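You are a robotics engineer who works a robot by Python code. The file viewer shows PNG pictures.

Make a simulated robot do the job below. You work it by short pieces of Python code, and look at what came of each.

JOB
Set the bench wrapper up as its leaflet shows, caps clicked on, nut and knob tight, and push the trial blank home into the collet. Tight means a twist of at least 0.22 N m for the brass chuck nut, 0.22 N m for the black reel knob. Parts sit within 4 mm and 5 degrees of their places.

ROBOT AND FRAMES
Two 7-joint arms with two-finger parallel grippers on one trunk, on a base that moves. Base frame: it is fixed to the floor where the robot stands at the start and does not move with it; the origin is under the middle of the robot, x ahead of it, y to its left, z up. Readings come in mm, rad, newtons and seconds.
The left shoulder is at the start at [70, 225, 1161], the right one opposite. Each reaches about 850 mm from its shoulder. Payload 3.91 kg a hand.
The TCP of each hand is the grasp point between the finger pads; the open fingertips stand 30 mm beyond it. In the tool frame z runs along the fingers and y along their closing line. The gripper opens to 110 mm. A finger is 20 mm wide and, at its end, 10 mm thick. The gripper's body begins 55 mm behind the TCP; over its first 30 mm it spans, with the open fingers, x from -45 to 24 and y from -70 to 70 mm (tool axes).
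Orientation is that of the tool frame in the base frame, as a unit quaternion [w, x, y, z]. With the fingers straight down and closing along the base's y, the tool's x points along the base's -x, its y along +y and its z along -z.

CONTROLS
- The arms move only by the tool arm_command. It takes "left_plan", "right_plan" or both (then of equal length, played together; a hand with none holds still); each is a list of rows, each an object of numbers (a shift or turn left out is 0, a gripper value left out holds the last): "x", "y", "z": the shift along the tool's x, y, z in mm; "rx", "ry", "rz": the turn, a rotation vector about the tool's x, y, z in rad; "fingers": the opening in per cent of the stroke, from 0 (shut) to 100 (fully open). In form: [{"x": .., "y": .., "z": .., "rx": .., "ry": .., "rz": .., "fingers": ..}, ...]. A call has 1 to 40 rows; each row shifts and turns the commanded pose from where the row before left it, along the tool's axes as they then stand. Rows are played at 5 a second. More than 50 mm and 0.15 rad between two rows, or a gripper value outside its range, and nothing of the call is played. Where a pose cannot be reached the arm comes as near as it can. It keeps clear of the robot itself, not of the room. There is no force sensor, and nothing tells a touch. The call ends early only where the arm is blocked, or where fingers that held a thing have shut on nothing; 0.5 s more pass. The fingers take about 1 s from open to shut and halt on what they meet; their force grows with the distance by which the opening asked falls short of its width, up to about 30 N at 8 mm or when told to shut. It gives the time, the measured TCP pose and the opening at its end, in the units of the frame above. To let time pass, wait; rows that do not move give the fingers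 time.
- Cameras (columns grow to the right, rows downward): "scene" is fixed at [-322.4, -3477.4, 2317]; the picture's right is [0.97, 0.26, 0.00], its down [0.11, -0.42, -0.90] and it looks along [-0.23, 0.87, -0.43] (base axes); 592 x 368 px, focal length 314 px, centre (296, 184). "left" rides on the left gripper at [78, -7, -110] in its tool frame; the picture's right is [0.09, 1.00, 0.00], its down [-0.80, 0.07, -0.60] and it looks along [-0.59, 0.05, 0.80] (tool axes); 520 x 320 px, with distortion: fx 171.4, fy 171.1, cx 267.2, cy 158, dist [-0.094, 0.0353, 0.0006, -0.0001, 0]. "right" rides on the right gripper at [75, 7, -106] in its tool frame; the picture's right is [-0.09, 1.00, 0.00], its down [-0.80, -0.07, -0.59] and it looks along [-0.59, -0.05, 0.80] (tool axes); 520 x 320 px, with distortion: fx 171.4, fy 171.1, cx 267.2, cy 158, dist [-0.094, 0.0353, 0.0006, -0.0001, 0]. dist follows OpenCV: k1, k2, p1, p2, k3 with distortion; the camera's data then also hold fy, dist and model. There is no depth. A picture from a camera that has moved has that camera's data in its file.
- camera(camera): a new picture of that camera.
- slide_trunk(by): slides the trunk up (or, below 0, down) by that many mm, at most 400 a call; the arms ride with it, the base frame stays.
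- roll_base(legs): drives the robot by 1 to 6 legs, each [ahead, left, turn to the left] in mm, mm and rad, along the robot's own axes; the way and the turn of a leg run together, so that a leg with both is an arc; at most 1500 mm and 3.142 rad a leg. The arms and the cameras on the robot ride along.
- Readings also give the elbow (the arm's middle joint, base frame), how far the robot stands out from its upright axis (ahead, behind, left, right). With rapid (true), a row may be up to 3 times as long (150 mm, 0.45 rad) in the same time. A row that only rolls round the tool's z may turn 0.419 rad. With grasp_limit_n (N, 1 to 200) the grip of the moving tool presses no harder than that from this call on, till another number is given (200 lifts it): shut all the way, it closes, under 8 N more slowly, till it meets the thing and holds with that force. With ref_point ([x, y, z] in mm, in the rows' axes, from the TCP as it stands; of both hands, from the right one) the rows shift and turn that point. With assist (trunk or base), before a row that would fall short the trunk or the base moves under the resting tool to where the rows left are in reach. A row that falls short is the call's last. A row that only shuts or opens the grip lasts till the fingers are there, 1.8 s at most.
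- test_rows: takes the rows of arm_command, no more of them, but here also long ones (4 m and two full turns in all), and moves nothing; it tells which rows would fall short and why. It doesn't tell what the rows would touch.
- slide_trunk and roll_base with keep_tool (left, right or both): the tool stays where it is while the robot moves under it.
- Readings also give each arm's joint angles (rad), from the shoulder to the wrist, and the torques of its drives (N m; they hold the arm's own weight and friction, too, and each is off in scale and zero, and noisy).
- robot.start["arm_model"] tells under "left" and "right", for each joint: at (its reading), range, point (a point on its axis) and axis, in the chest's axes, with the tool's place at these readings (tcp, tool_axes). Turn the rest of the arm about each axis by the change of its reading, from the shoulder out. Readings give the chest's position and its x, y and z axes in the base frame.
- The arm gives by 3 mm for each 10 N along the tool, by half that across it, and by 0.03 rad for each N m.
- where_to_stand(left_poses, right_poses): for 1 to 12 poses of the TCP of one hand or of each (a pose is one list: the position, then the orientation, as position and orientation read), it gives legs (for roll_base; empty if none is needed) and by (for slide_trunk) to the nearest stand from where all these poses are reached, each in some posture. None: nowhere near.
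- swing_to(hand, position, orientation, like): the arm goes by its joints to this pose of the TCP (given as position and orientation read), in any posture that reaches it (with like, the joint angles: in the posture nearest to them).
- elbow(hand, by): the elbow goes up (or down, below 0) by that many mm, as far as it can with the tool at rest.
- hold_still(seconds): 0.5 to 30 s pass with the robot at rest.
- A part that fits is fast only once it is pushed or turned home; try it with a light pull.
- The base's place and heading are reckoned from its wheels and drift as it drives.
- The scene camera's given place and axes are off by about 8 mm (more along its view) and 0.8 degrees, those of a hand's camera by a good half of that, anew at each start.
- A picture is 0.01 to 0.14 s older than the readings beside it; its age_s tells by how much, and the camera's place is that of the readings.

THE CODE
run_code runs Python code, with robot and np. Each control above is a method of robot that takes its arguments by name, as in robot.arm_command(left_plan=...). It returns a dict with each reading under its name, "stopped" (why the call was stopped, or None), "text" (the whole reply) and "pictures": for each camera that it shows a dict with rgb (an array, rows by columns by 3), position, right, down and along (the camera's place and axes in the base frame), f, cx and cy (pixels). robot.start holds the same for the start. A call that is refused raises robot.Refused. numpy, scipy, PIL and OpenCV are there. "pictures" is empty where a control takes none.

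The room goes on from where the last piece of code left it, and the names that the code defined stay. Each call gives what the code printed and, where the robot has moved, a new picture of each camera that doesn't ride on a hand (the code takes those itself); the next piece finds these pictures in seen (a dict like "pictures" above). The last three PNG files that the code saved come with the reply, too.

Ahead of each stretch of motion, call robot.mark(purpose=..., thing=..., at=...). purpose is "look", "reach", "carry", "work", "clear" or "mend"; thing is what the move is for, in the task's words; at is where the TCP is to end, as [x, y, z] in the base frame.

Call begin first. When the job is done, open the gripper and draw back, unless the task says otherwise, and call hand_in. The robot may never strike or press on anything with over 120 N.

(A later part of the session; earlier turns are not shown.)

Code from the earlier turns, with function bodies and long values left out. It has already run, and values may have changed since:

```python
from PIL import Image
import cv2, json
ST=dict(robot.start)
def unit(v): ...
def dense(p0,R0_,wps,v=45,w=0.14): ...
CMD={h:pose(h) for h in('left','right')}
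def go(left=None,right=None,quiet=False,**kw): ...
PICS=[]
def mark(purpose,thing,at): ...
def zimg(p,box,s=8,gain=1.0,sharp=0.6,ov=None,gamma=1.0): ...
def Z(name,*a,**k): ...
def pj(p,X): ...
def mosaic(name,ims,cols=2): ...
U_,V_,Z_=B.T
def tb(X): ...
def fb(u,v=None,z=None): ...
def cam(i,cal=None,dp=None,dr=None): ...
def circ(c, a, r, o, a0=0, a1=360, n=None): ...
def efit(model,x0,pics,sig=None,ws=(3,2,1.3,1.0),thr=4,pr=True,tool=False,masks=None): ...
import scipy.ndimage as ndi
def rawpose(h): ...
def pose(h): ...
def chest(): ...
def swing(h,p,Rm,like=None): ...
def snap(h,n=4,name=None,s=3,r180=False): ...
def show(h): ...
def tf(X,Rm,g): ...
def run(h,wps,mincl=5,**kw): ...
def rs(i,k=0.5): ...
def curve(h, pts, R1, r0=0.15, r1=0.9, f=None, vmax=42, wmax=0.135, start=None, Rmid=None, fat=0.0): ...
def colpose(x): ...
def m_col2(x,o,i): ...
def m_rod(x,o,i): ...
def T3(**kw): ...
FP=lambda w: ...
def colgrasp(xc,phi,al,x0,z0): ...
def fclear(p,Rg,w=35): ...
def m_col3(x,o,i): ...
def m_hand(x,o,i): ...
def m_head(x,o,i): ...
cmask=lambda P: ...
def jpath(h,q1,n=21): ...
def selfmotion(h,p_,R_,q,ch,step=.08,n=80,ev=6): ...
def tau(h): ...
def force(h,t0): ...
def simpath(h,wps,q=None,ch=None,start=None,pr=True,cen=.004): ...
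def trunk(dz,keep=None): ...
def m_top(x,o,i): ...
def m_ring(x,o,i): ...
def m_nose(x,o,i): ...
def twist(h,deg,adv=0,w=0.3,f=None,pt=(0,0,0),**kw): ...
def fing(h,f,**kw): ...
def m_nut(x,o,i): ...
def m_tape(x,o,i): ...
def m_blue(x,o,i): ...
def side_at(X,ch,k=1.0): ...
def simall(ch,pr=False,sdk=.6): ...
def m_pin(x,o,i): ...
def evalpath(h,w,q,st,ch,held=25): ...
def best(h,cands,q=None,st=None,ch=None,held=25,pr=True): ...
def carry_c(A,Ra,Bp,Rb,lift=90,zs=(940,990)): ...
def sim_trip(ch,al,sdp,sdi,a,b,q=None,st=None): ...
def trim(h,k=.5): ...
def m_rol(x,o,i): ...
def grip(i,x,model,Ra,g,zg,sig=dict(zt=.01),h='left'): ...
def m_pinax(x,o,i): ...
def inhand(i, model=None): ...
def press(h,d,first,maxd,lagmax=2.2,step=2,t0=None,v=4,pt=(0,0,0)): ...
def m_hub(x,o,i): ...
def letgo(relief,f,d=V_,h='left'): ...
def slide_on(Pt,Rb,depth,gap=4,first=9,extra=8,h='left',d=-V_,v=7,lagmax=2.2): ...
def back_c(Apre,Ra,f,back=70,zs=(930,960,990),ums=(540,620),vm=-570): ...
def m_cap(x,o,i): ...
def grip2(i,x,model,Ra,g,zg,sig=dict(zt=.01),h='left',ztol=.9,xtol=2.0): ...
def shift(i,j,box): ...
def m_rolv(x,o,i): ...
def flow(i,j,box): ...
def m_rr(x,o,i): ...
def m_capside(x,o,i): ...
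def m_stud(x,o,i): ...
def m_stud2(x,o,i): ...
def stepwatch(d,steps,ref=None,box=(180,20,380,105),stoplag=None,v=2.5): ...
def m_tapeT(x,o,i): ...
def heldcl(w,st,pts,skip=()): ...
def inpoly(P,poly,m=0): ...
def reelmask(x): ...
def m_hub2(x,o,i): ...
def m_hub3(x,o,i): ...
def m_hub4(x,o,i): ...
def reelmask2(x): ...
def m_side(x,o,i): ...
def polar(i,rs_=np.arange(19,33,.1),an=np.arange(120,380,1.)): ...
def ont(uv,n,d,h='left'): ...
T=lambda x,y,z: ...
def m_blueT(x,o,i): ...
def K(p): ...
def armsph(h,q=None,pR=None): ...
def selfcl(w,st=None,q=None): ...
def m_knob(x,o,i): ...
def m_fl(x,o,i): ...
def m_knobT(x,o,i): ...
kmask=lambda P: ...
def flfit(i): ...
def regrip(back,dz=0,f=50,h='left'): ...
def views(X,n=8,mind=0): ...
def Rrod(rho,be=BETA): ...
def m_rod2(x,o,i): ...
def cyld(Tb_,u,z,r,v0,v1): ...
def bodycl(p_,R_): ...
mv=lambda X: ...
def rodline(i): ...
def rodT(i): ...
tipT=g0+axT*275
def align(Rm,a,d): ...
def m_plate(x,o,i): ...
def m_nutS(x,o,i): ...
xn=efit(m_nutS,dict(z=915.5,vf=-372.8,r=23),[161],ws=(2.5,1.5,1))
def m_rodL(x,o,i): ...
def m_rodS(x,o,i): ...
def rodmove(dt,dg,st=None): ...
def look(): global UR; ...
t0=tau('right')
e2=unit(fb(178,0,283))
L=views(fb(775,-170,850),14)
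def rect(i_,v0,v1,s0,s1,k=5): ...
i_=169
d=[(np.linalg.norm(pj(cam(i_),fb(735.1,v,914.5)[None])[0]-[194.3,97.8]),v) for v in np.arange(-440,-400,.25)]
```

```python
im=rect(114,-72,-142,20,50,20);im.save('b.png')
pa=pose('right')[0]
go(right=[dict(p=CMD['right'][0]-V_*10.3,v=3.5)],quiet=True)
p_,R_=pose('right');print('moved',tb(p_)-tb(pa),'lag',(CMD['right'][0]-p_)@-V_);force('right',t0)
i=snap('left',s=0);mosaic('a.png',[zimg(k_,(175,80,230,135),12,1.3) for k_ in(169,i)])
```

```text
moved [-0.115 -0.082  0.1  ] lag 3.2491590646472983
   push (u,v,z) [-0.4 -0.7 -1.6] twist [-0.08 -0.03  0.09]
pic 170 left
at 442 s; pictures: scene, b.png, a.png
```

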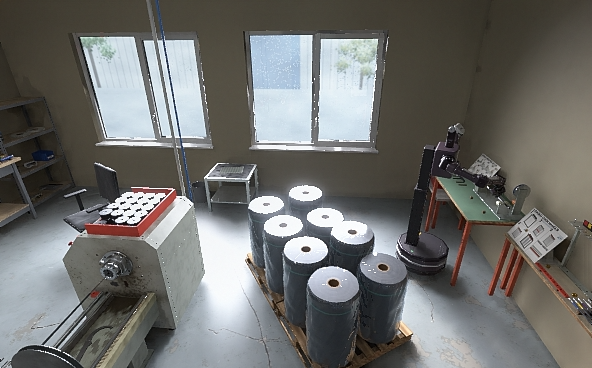

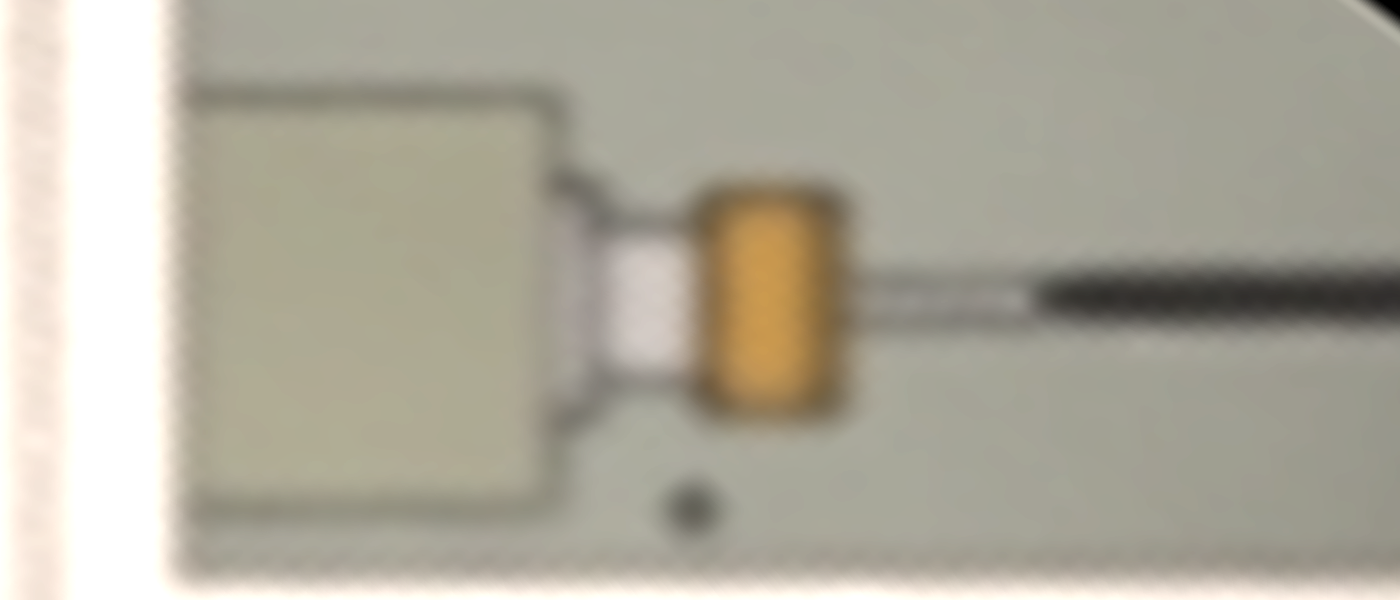

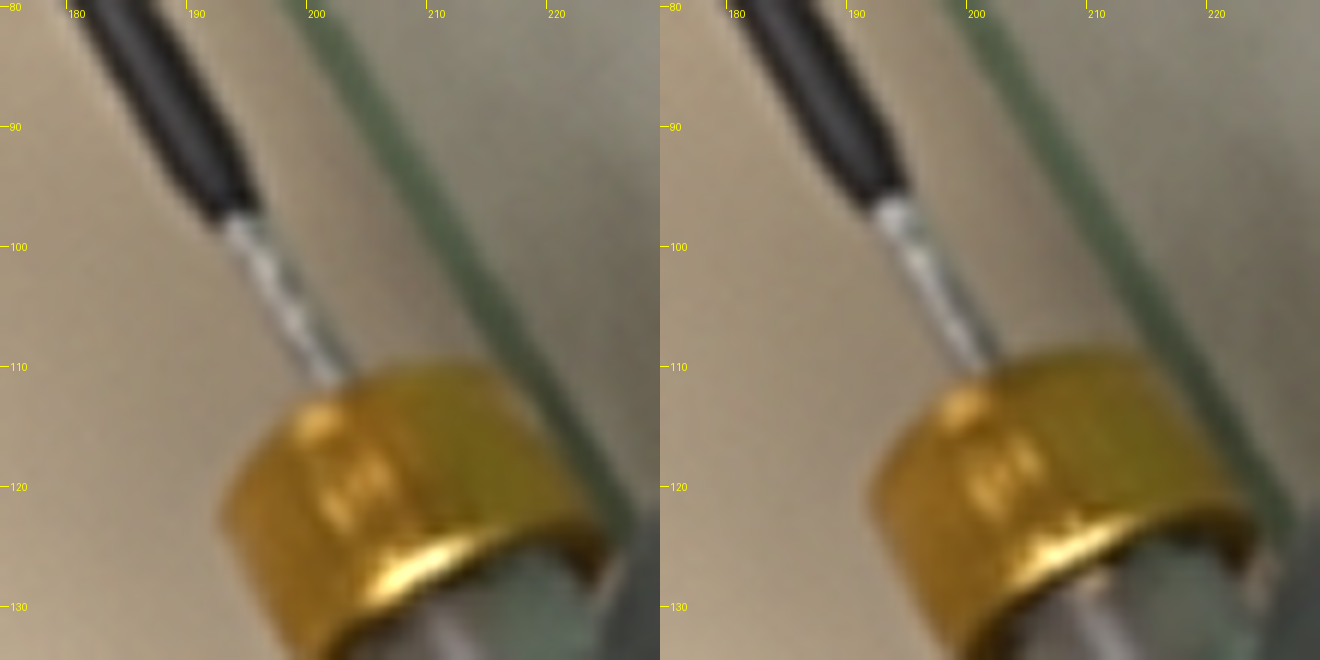

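```python
def silver(i):
    n_=efit(m_nutS,xn,[i],ws=(2,1.3,1),pr=False);vs=np.arange(-435,-400,.1);uv=pj(cam(i),np.array([fb(735.1,v,n_['z']-.3) for v in vs]))
    f=ndi.map_coordinates(PICS[i]['rgb'][...,1].astype(float),[uv[:,1],uv[:,0]],order=3);v=vs[np.argmax(f>(f[:60].mean()+f[-100:].mean())/2)];return round(n_['vf']-v-2.4,2)
go(right=[dict(p=CMD['right'][0]-V_*3.5,v=1.8)],quiet=True)
p_,R_=pose('right');print('moved',tb(p_)-tb(pa),'lag',(CMD['right'][0]-p_)@-V_);force('right',t0)
i=snap('left',s=0);print([silver(k_) for k_ in(169,170,i)])
```

```text
moved [-0.684 -4.042  1.2  ] lag 2.788570180366787
   push (u,v,z) [-0.5 -1.8 -1.2] twist [-0.14  0.17  0.11]
pic 171 left
[np.float64(43.0), np.float64(43.04), np.float64(47.2)]
at 442 s; pictures: scene
```

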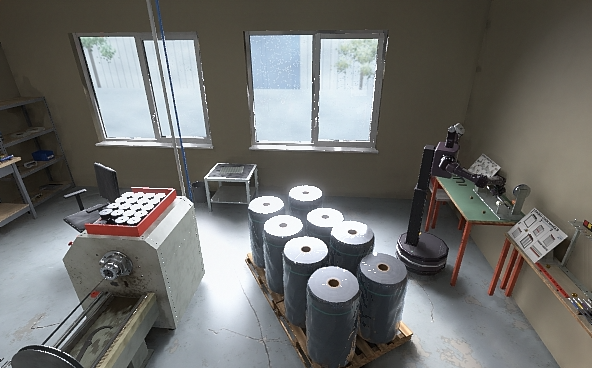

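```python
for d in(13.5,4,4):
    go(right=[dict(p=CMD['right'][0]+V_*d,v=3)],quiet=True)
    p_,R_=pose('right');i=snap('left',s=0);print('moved',tb(p_)-tb(pa),'lag %.1f'%((CMD['right'][0]-p_)@V_),'silver',silver(i),ST['right_opening'],end='');F=force('right',t0)
    if (tb(p_)-tb(pa))[1]>2.5:break
```

```text
pic 172 left
moved [-0.56  -0.311 -0.1  ] lag 7.0 silver 42.95 12.2   push (u,v,z) [ 5.5 12.1 -5.5] twist [-0.12  0.08 -0.12]
pic 173 left
moved [-0.526 -0.114  0.   ] lag 10.8 silver 42.53 12.3   push (u,v,z) [ 9.8 19.  -8.2] twist [ 0.08 -0.06 -0.13]
pic 174 left
moved [-0.575  0.199  0.   ] lag 14.5 silver 43.16 12.3   push (u,v,z) [11.7 23.6 -9.8] twist [ 0.24 -0.01 -0.1 ]
at 445 s; pictures: scene
```

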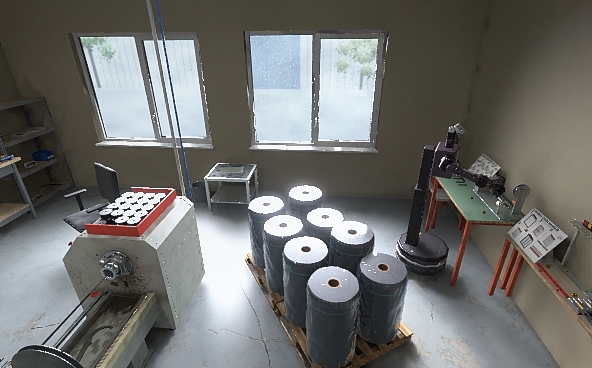

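```python
def tavg(h,n=8):
    L=[]
    for _ in range(n):
        r=robot.camera(camera='left');L.append(np.array(r[[k for k in r if k.startswith(h) and 'torque' in k][0]],float) if any(k.startswith(h) and 'torque' in k for k in r) else tau(h))
    return np.mean(L,0),np.std(L,0)
print(tavg('right',4))
pa2=pose('right')[0]
for d in(17.3,1,1):
    go(right=[dict(p=CMD['right'][0]-V_*d,v=4.4)],quiet=True)
    p_,R_=pose('right');i=snap('left',s=0);print('moved',tb(p_)-tb(pa2),'lag %.1f'%((CMD['right'][0]-p_)@V_),'silver',silver(i),ST['right_opening'],end='');F=force('right',t0)
    if silver(i)>43.7:break
```

```text
(array([ 11.32, -13.25,   9.76,   7.37,   5.22,   2.36,   0.31]), array([0., 0., 0., 0., 0., 0., 0.]))
pic 175 left
moved [ 0.065 -0.214 -0.2  ] lag -2.6 silver 42.82 12.2   push (u,v,z) [ 1.1  2.  -3.7] twist [ 0.06 -0.05  0.12]
pic 176 left
moved [-0.067 -0.394 -0.2  ] lag -3.4 silver 43.09 12.3   push (u,v,z) [-1.3 -2.9 -2. ] twist [-0.08  0.09  0.11]
pic 177 left
moved [-1.255 -2.019 -0.3  ] lag -2.8 silver 45.5 12.3   push (u,v,z) [-1.3 -2.4 -1.3] twist [-0.2   0.09  0.03]
at 447 s; pictures: scene
```

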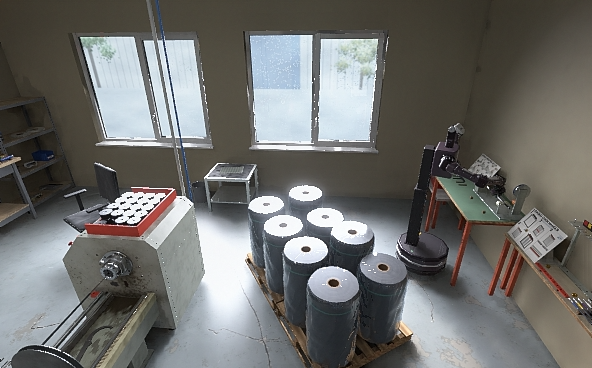

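```python
mark('mend','trial blank',CMD['right'][0]+V_*5)
go(right=[dict(p=CMD['right'][0]-V_*53,v=11)],quiet=True);p_,R_=pose('right');print(tb(p_+R_@tipT),'lag %.1f'%((CMD['right'][0]-p_)@V_),end='');force('right',t0)
lag=press('right',V_,14,14,3,7,t0=t0,v=4,pt=tipT)
assert lag<3
lag=press('right',V_,42,54,5,4,t0=t0,v=8,pt=tipT)
i=snap('left',s=0);print(silver(i));pa2=pose('right')[0]
for d in(lag+2.7,1,1):
    go(right=[dict(p=CMD['right'][0]-V_*d,v=4.4)],quiet=True)
    p_,R_=pose('right');i=snap('left',s=0);print('moved',tb(p_)-tb(pa2),'lag %.1f'%((CMD['right'][0]-p_)@V_),'silver',silver(i),ST['right_opening'],end='');F=force('right',t0)
    if silver(i)>43.7:break
```

```text
[ 733.886 -372.244  917.594] lag -1.8   push (u,v,z) [-3.6 -4.3 -1.1] twist [-0.28  0.37 -0.05]
s 14.0 lag 0.5 pt [ 734.3 -360.6  918. ] open 12.3   push (u,v,z) [-2.   1.4 -2.9] twist [-0.15  0.07 -0.02]
s 42.0 lag -1.0 pt [ 735.  -317.   918.1] open 12.3   push (u,v,z) [ 2.   2.3 -2.9] twist [-0.11  0.05  0.01]
s 46.0 lag 2.5 pt [ 735.2 -316.5  917.7] open 12.3   push (u,v,z) [ 3.4  7.  -4. ] twist [-0.15  0.1  -0.16]
s 50.0 lag 7.1 pt [ 736.1 -317.2  916.3] open 12.3   push (u,v,z) [ 5.4 11.7 -5.6] twist [-0.07  0.01 -0.14]
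pic 178 left
42.83
pic 179 left
moved [-0.017 -0.099 -0.1  ] lag -2.6 silver 42.72 12.3   push (u,v,z) [ 0.6  0.8 -3.9] twist [ 0.01 -0.02  0.14]
pic 180 left
moved [-0.132 -0.181 -0.1  ] lag -3.5 silver 43.26 12.3   push (u,v,z) [-2.2 -2.9 -2.2] twist [-0.12  0.03  0.04]
pic 181 left
moved [-0.428 -0.13   0.   ] lag -4.6 silver 43.34 12.3   push (u,v,z) [-3.4 -4.9 -1. ] twist [-0.22  0.15  0.14]
at 454 s; pictures: scene
```

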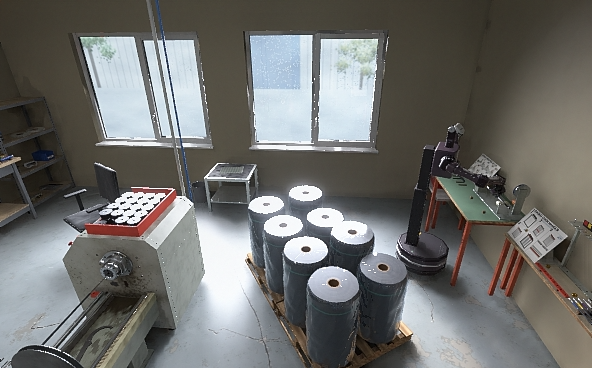

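```python
mark('work','trial blank',CMD['right'][0]+V_*5)
p0,R0=CMD['right'];go(right=[dict(p=p0+V_*8,v=4),dict(),dict(p=p0+V_*3.6,v=4.5)],quiet=True)
Pend=fb(590,-630,1020);Rend=Rrod(42,10)
mark('clear','trial blank',Pend)
go(right=[dict(f=34)],quiet=True)
p0,R0=CMD['right'];up=Z_*np.cos(np.radians(23))-U_*np.sin(np.radians(23))
w=curve('right',[p0+up*70,Pend],Rend,.25,1,f=70,fat=.4,vmax=34)
print(np.min([bodycl(p_,R_) for p_,R_,f_ in dense(p0,R0,[dict(w_,v=6) for w_ in w])],0).round())
run('right',w)
j=snap('right',6);i=snap('left',6);print(silver(i))
```

```text
[32. 40. 57.]
sim right clear (56, 'rol2') margin 0.34 err 0.0 [ 1.42  0.56 -1.63  2.17 -0.95 -0.75 -2.28] elb [ 342. -965. 1238.]
right at [ 589.6 -631.7 1019.8] err [-0.4 -1.7 -0.2] rot err [ 0. -1.  3.] open 70.1 
   q [ 1.4    0.552 -1.611  2.175 -0.967 -0.757 -2.279] tau [11.08 -0.35  8.02  1.41  1.18 -0.46  0.08] elbow [ 346. -963. 1233.]
pic 182 right
pic 183 left
42.86
at 458 s; pictures: scene, r.png, l.png
```

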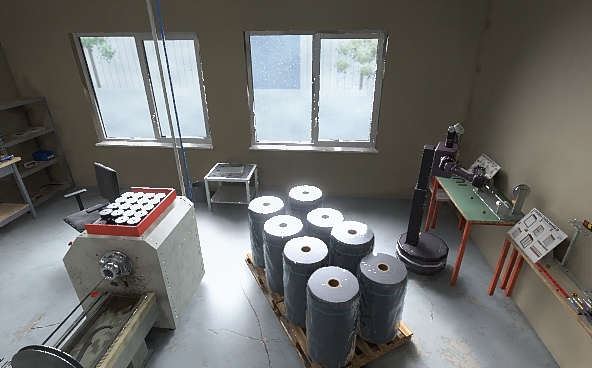

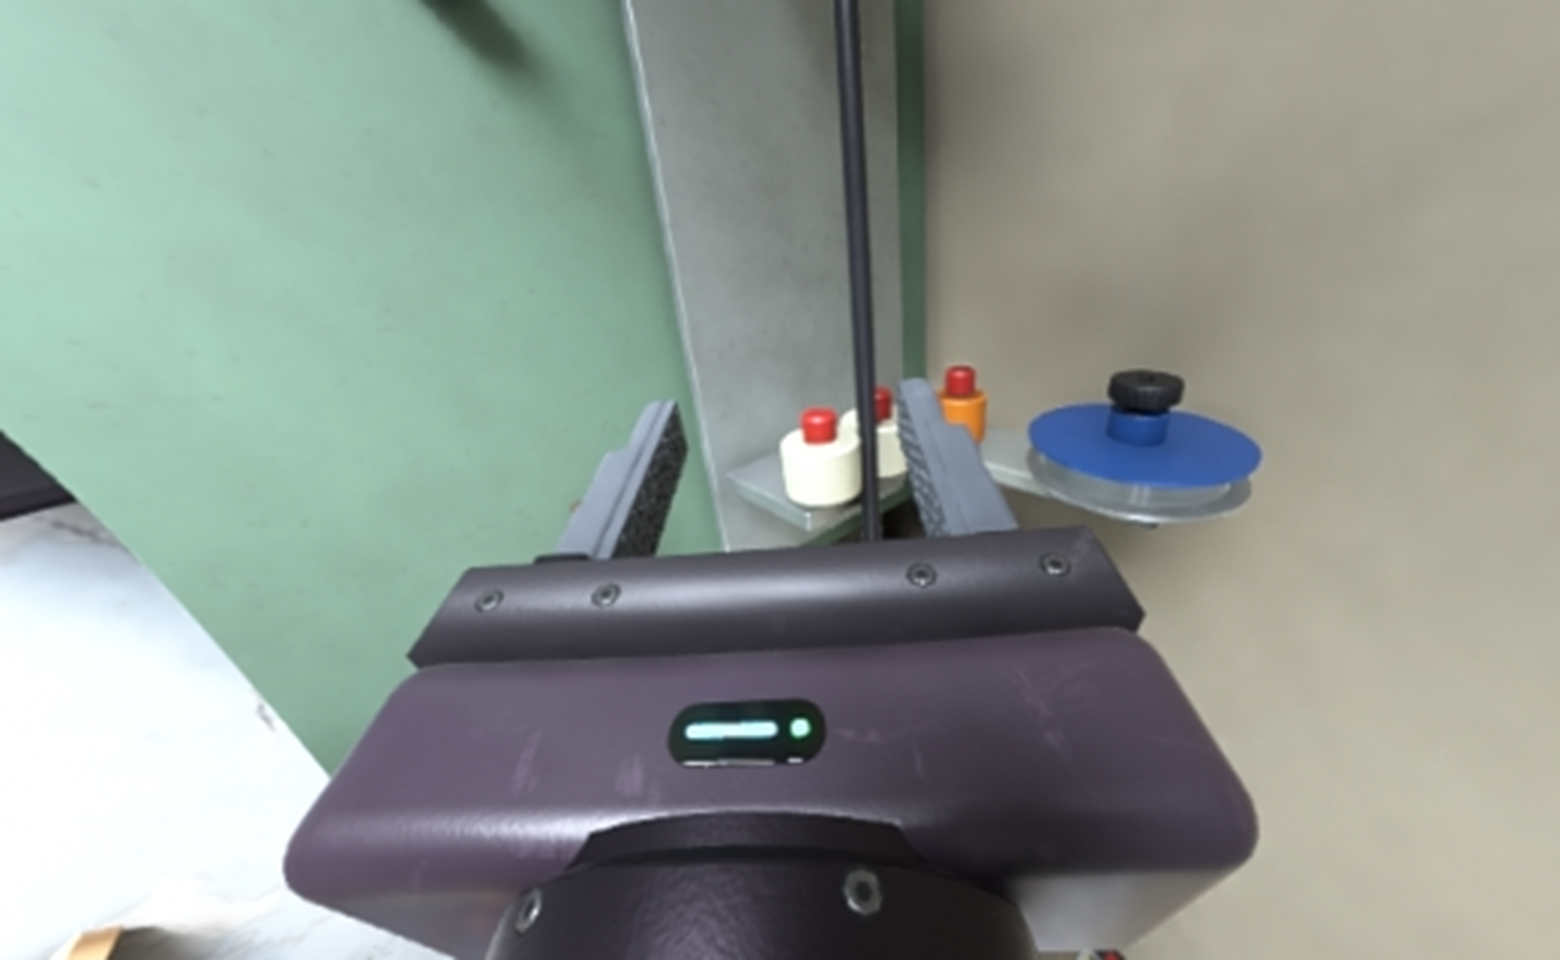

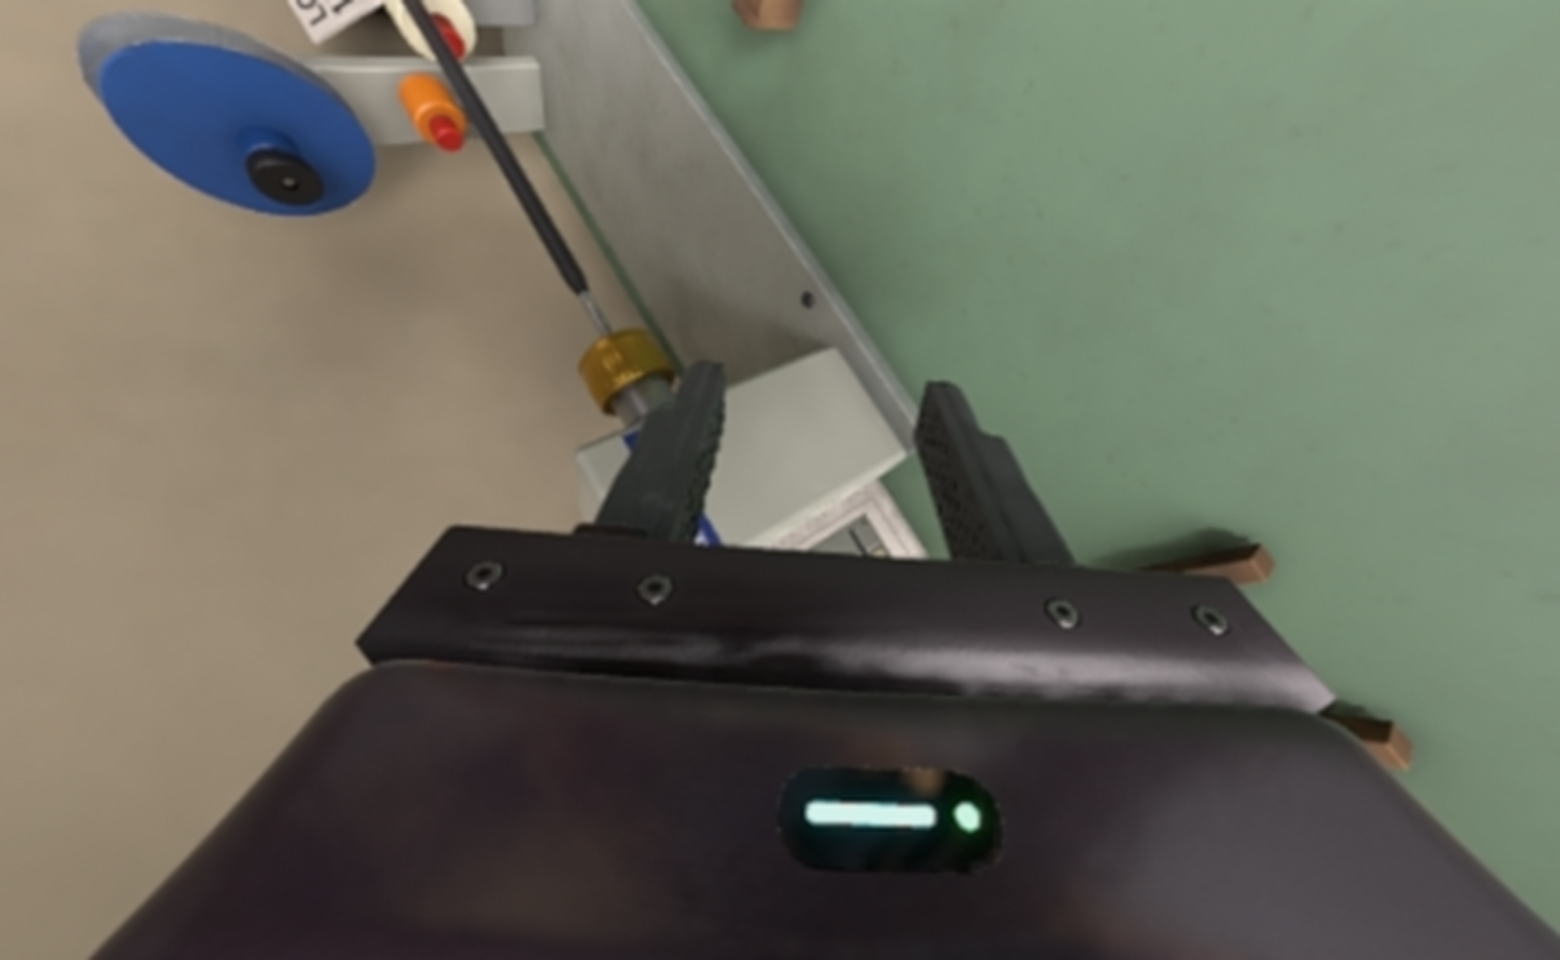

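```python
o=cam(182)['position']
ov=[(pj(cam(182),circ(fb(u,v,z),V_,r,o)),'cyan') for u,z,v,r in((707.5,897,-675,10),(760.4,896.8,-675,10),(837,914.3,-675,10),(707.5,897,-694,25),(760.4,896.8,-694,25))]+[(pj(cam(182),circ(fb(707.5,-730,897),V_,25,o,-90,90)),'cyan')]
mosaic('a.png',[zimg(182,(240,112,340,182),8,1.0),zimg(182,(240,112,340,182),8,1.0,ov=ov)])
mosaic('b.png',[zimg(k_,(120,0,185,55),12,1.2) for k_ in(161,183)])
Z('c.png',182,(335,112,430,182),12,1.2)
```

```text
at 458 s; pictures: a.png, b.png, c.png
```

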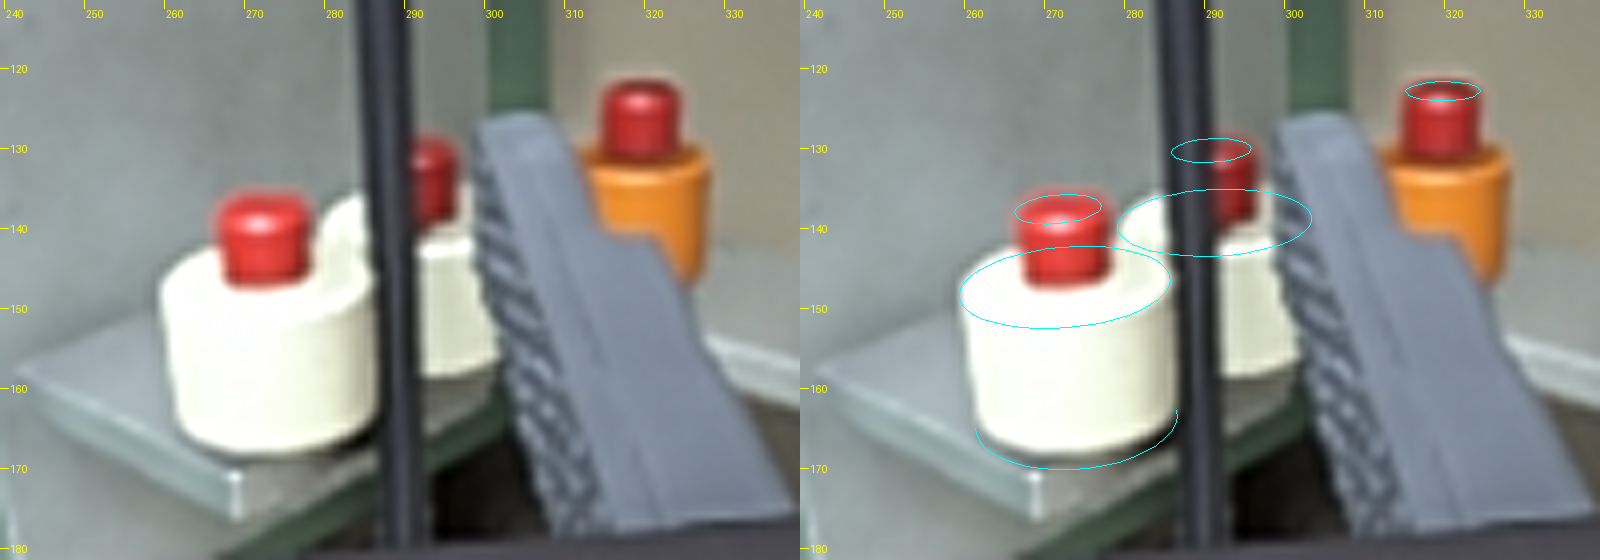

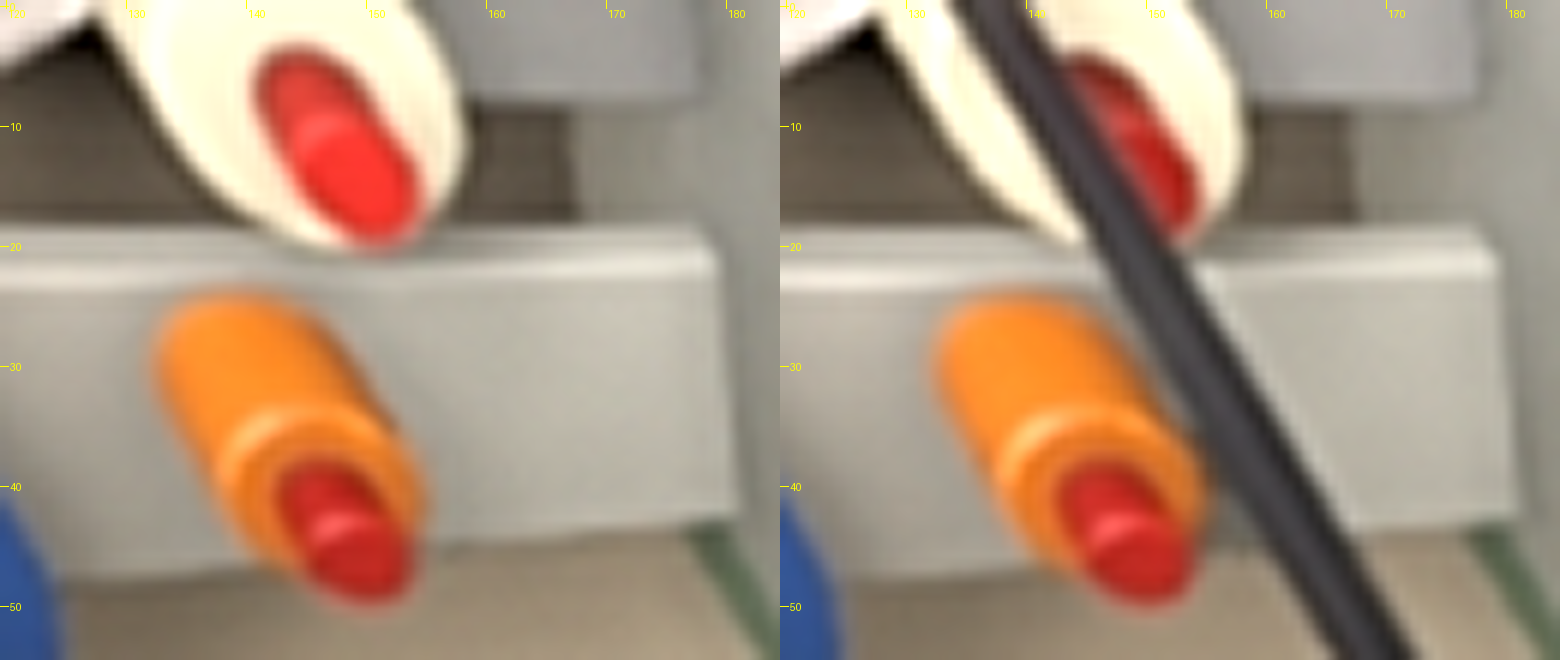

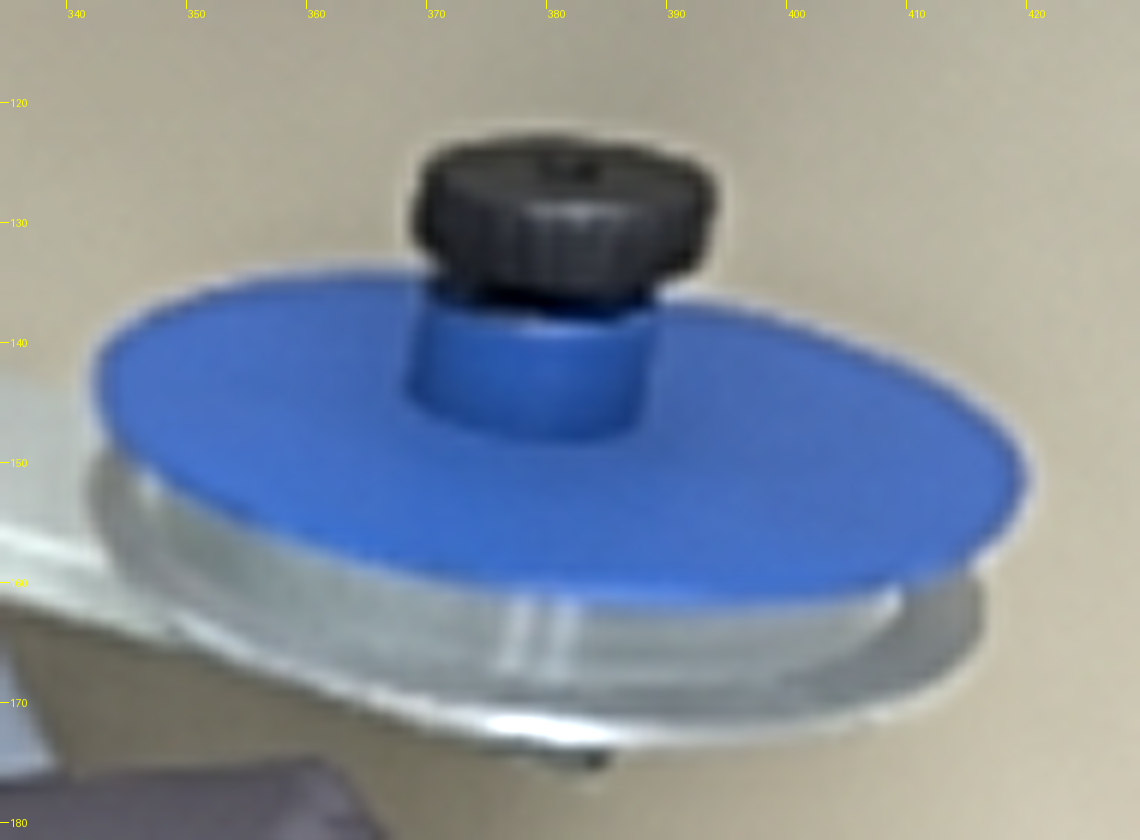

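Request:
hand_in()

```text
Handed in.
```

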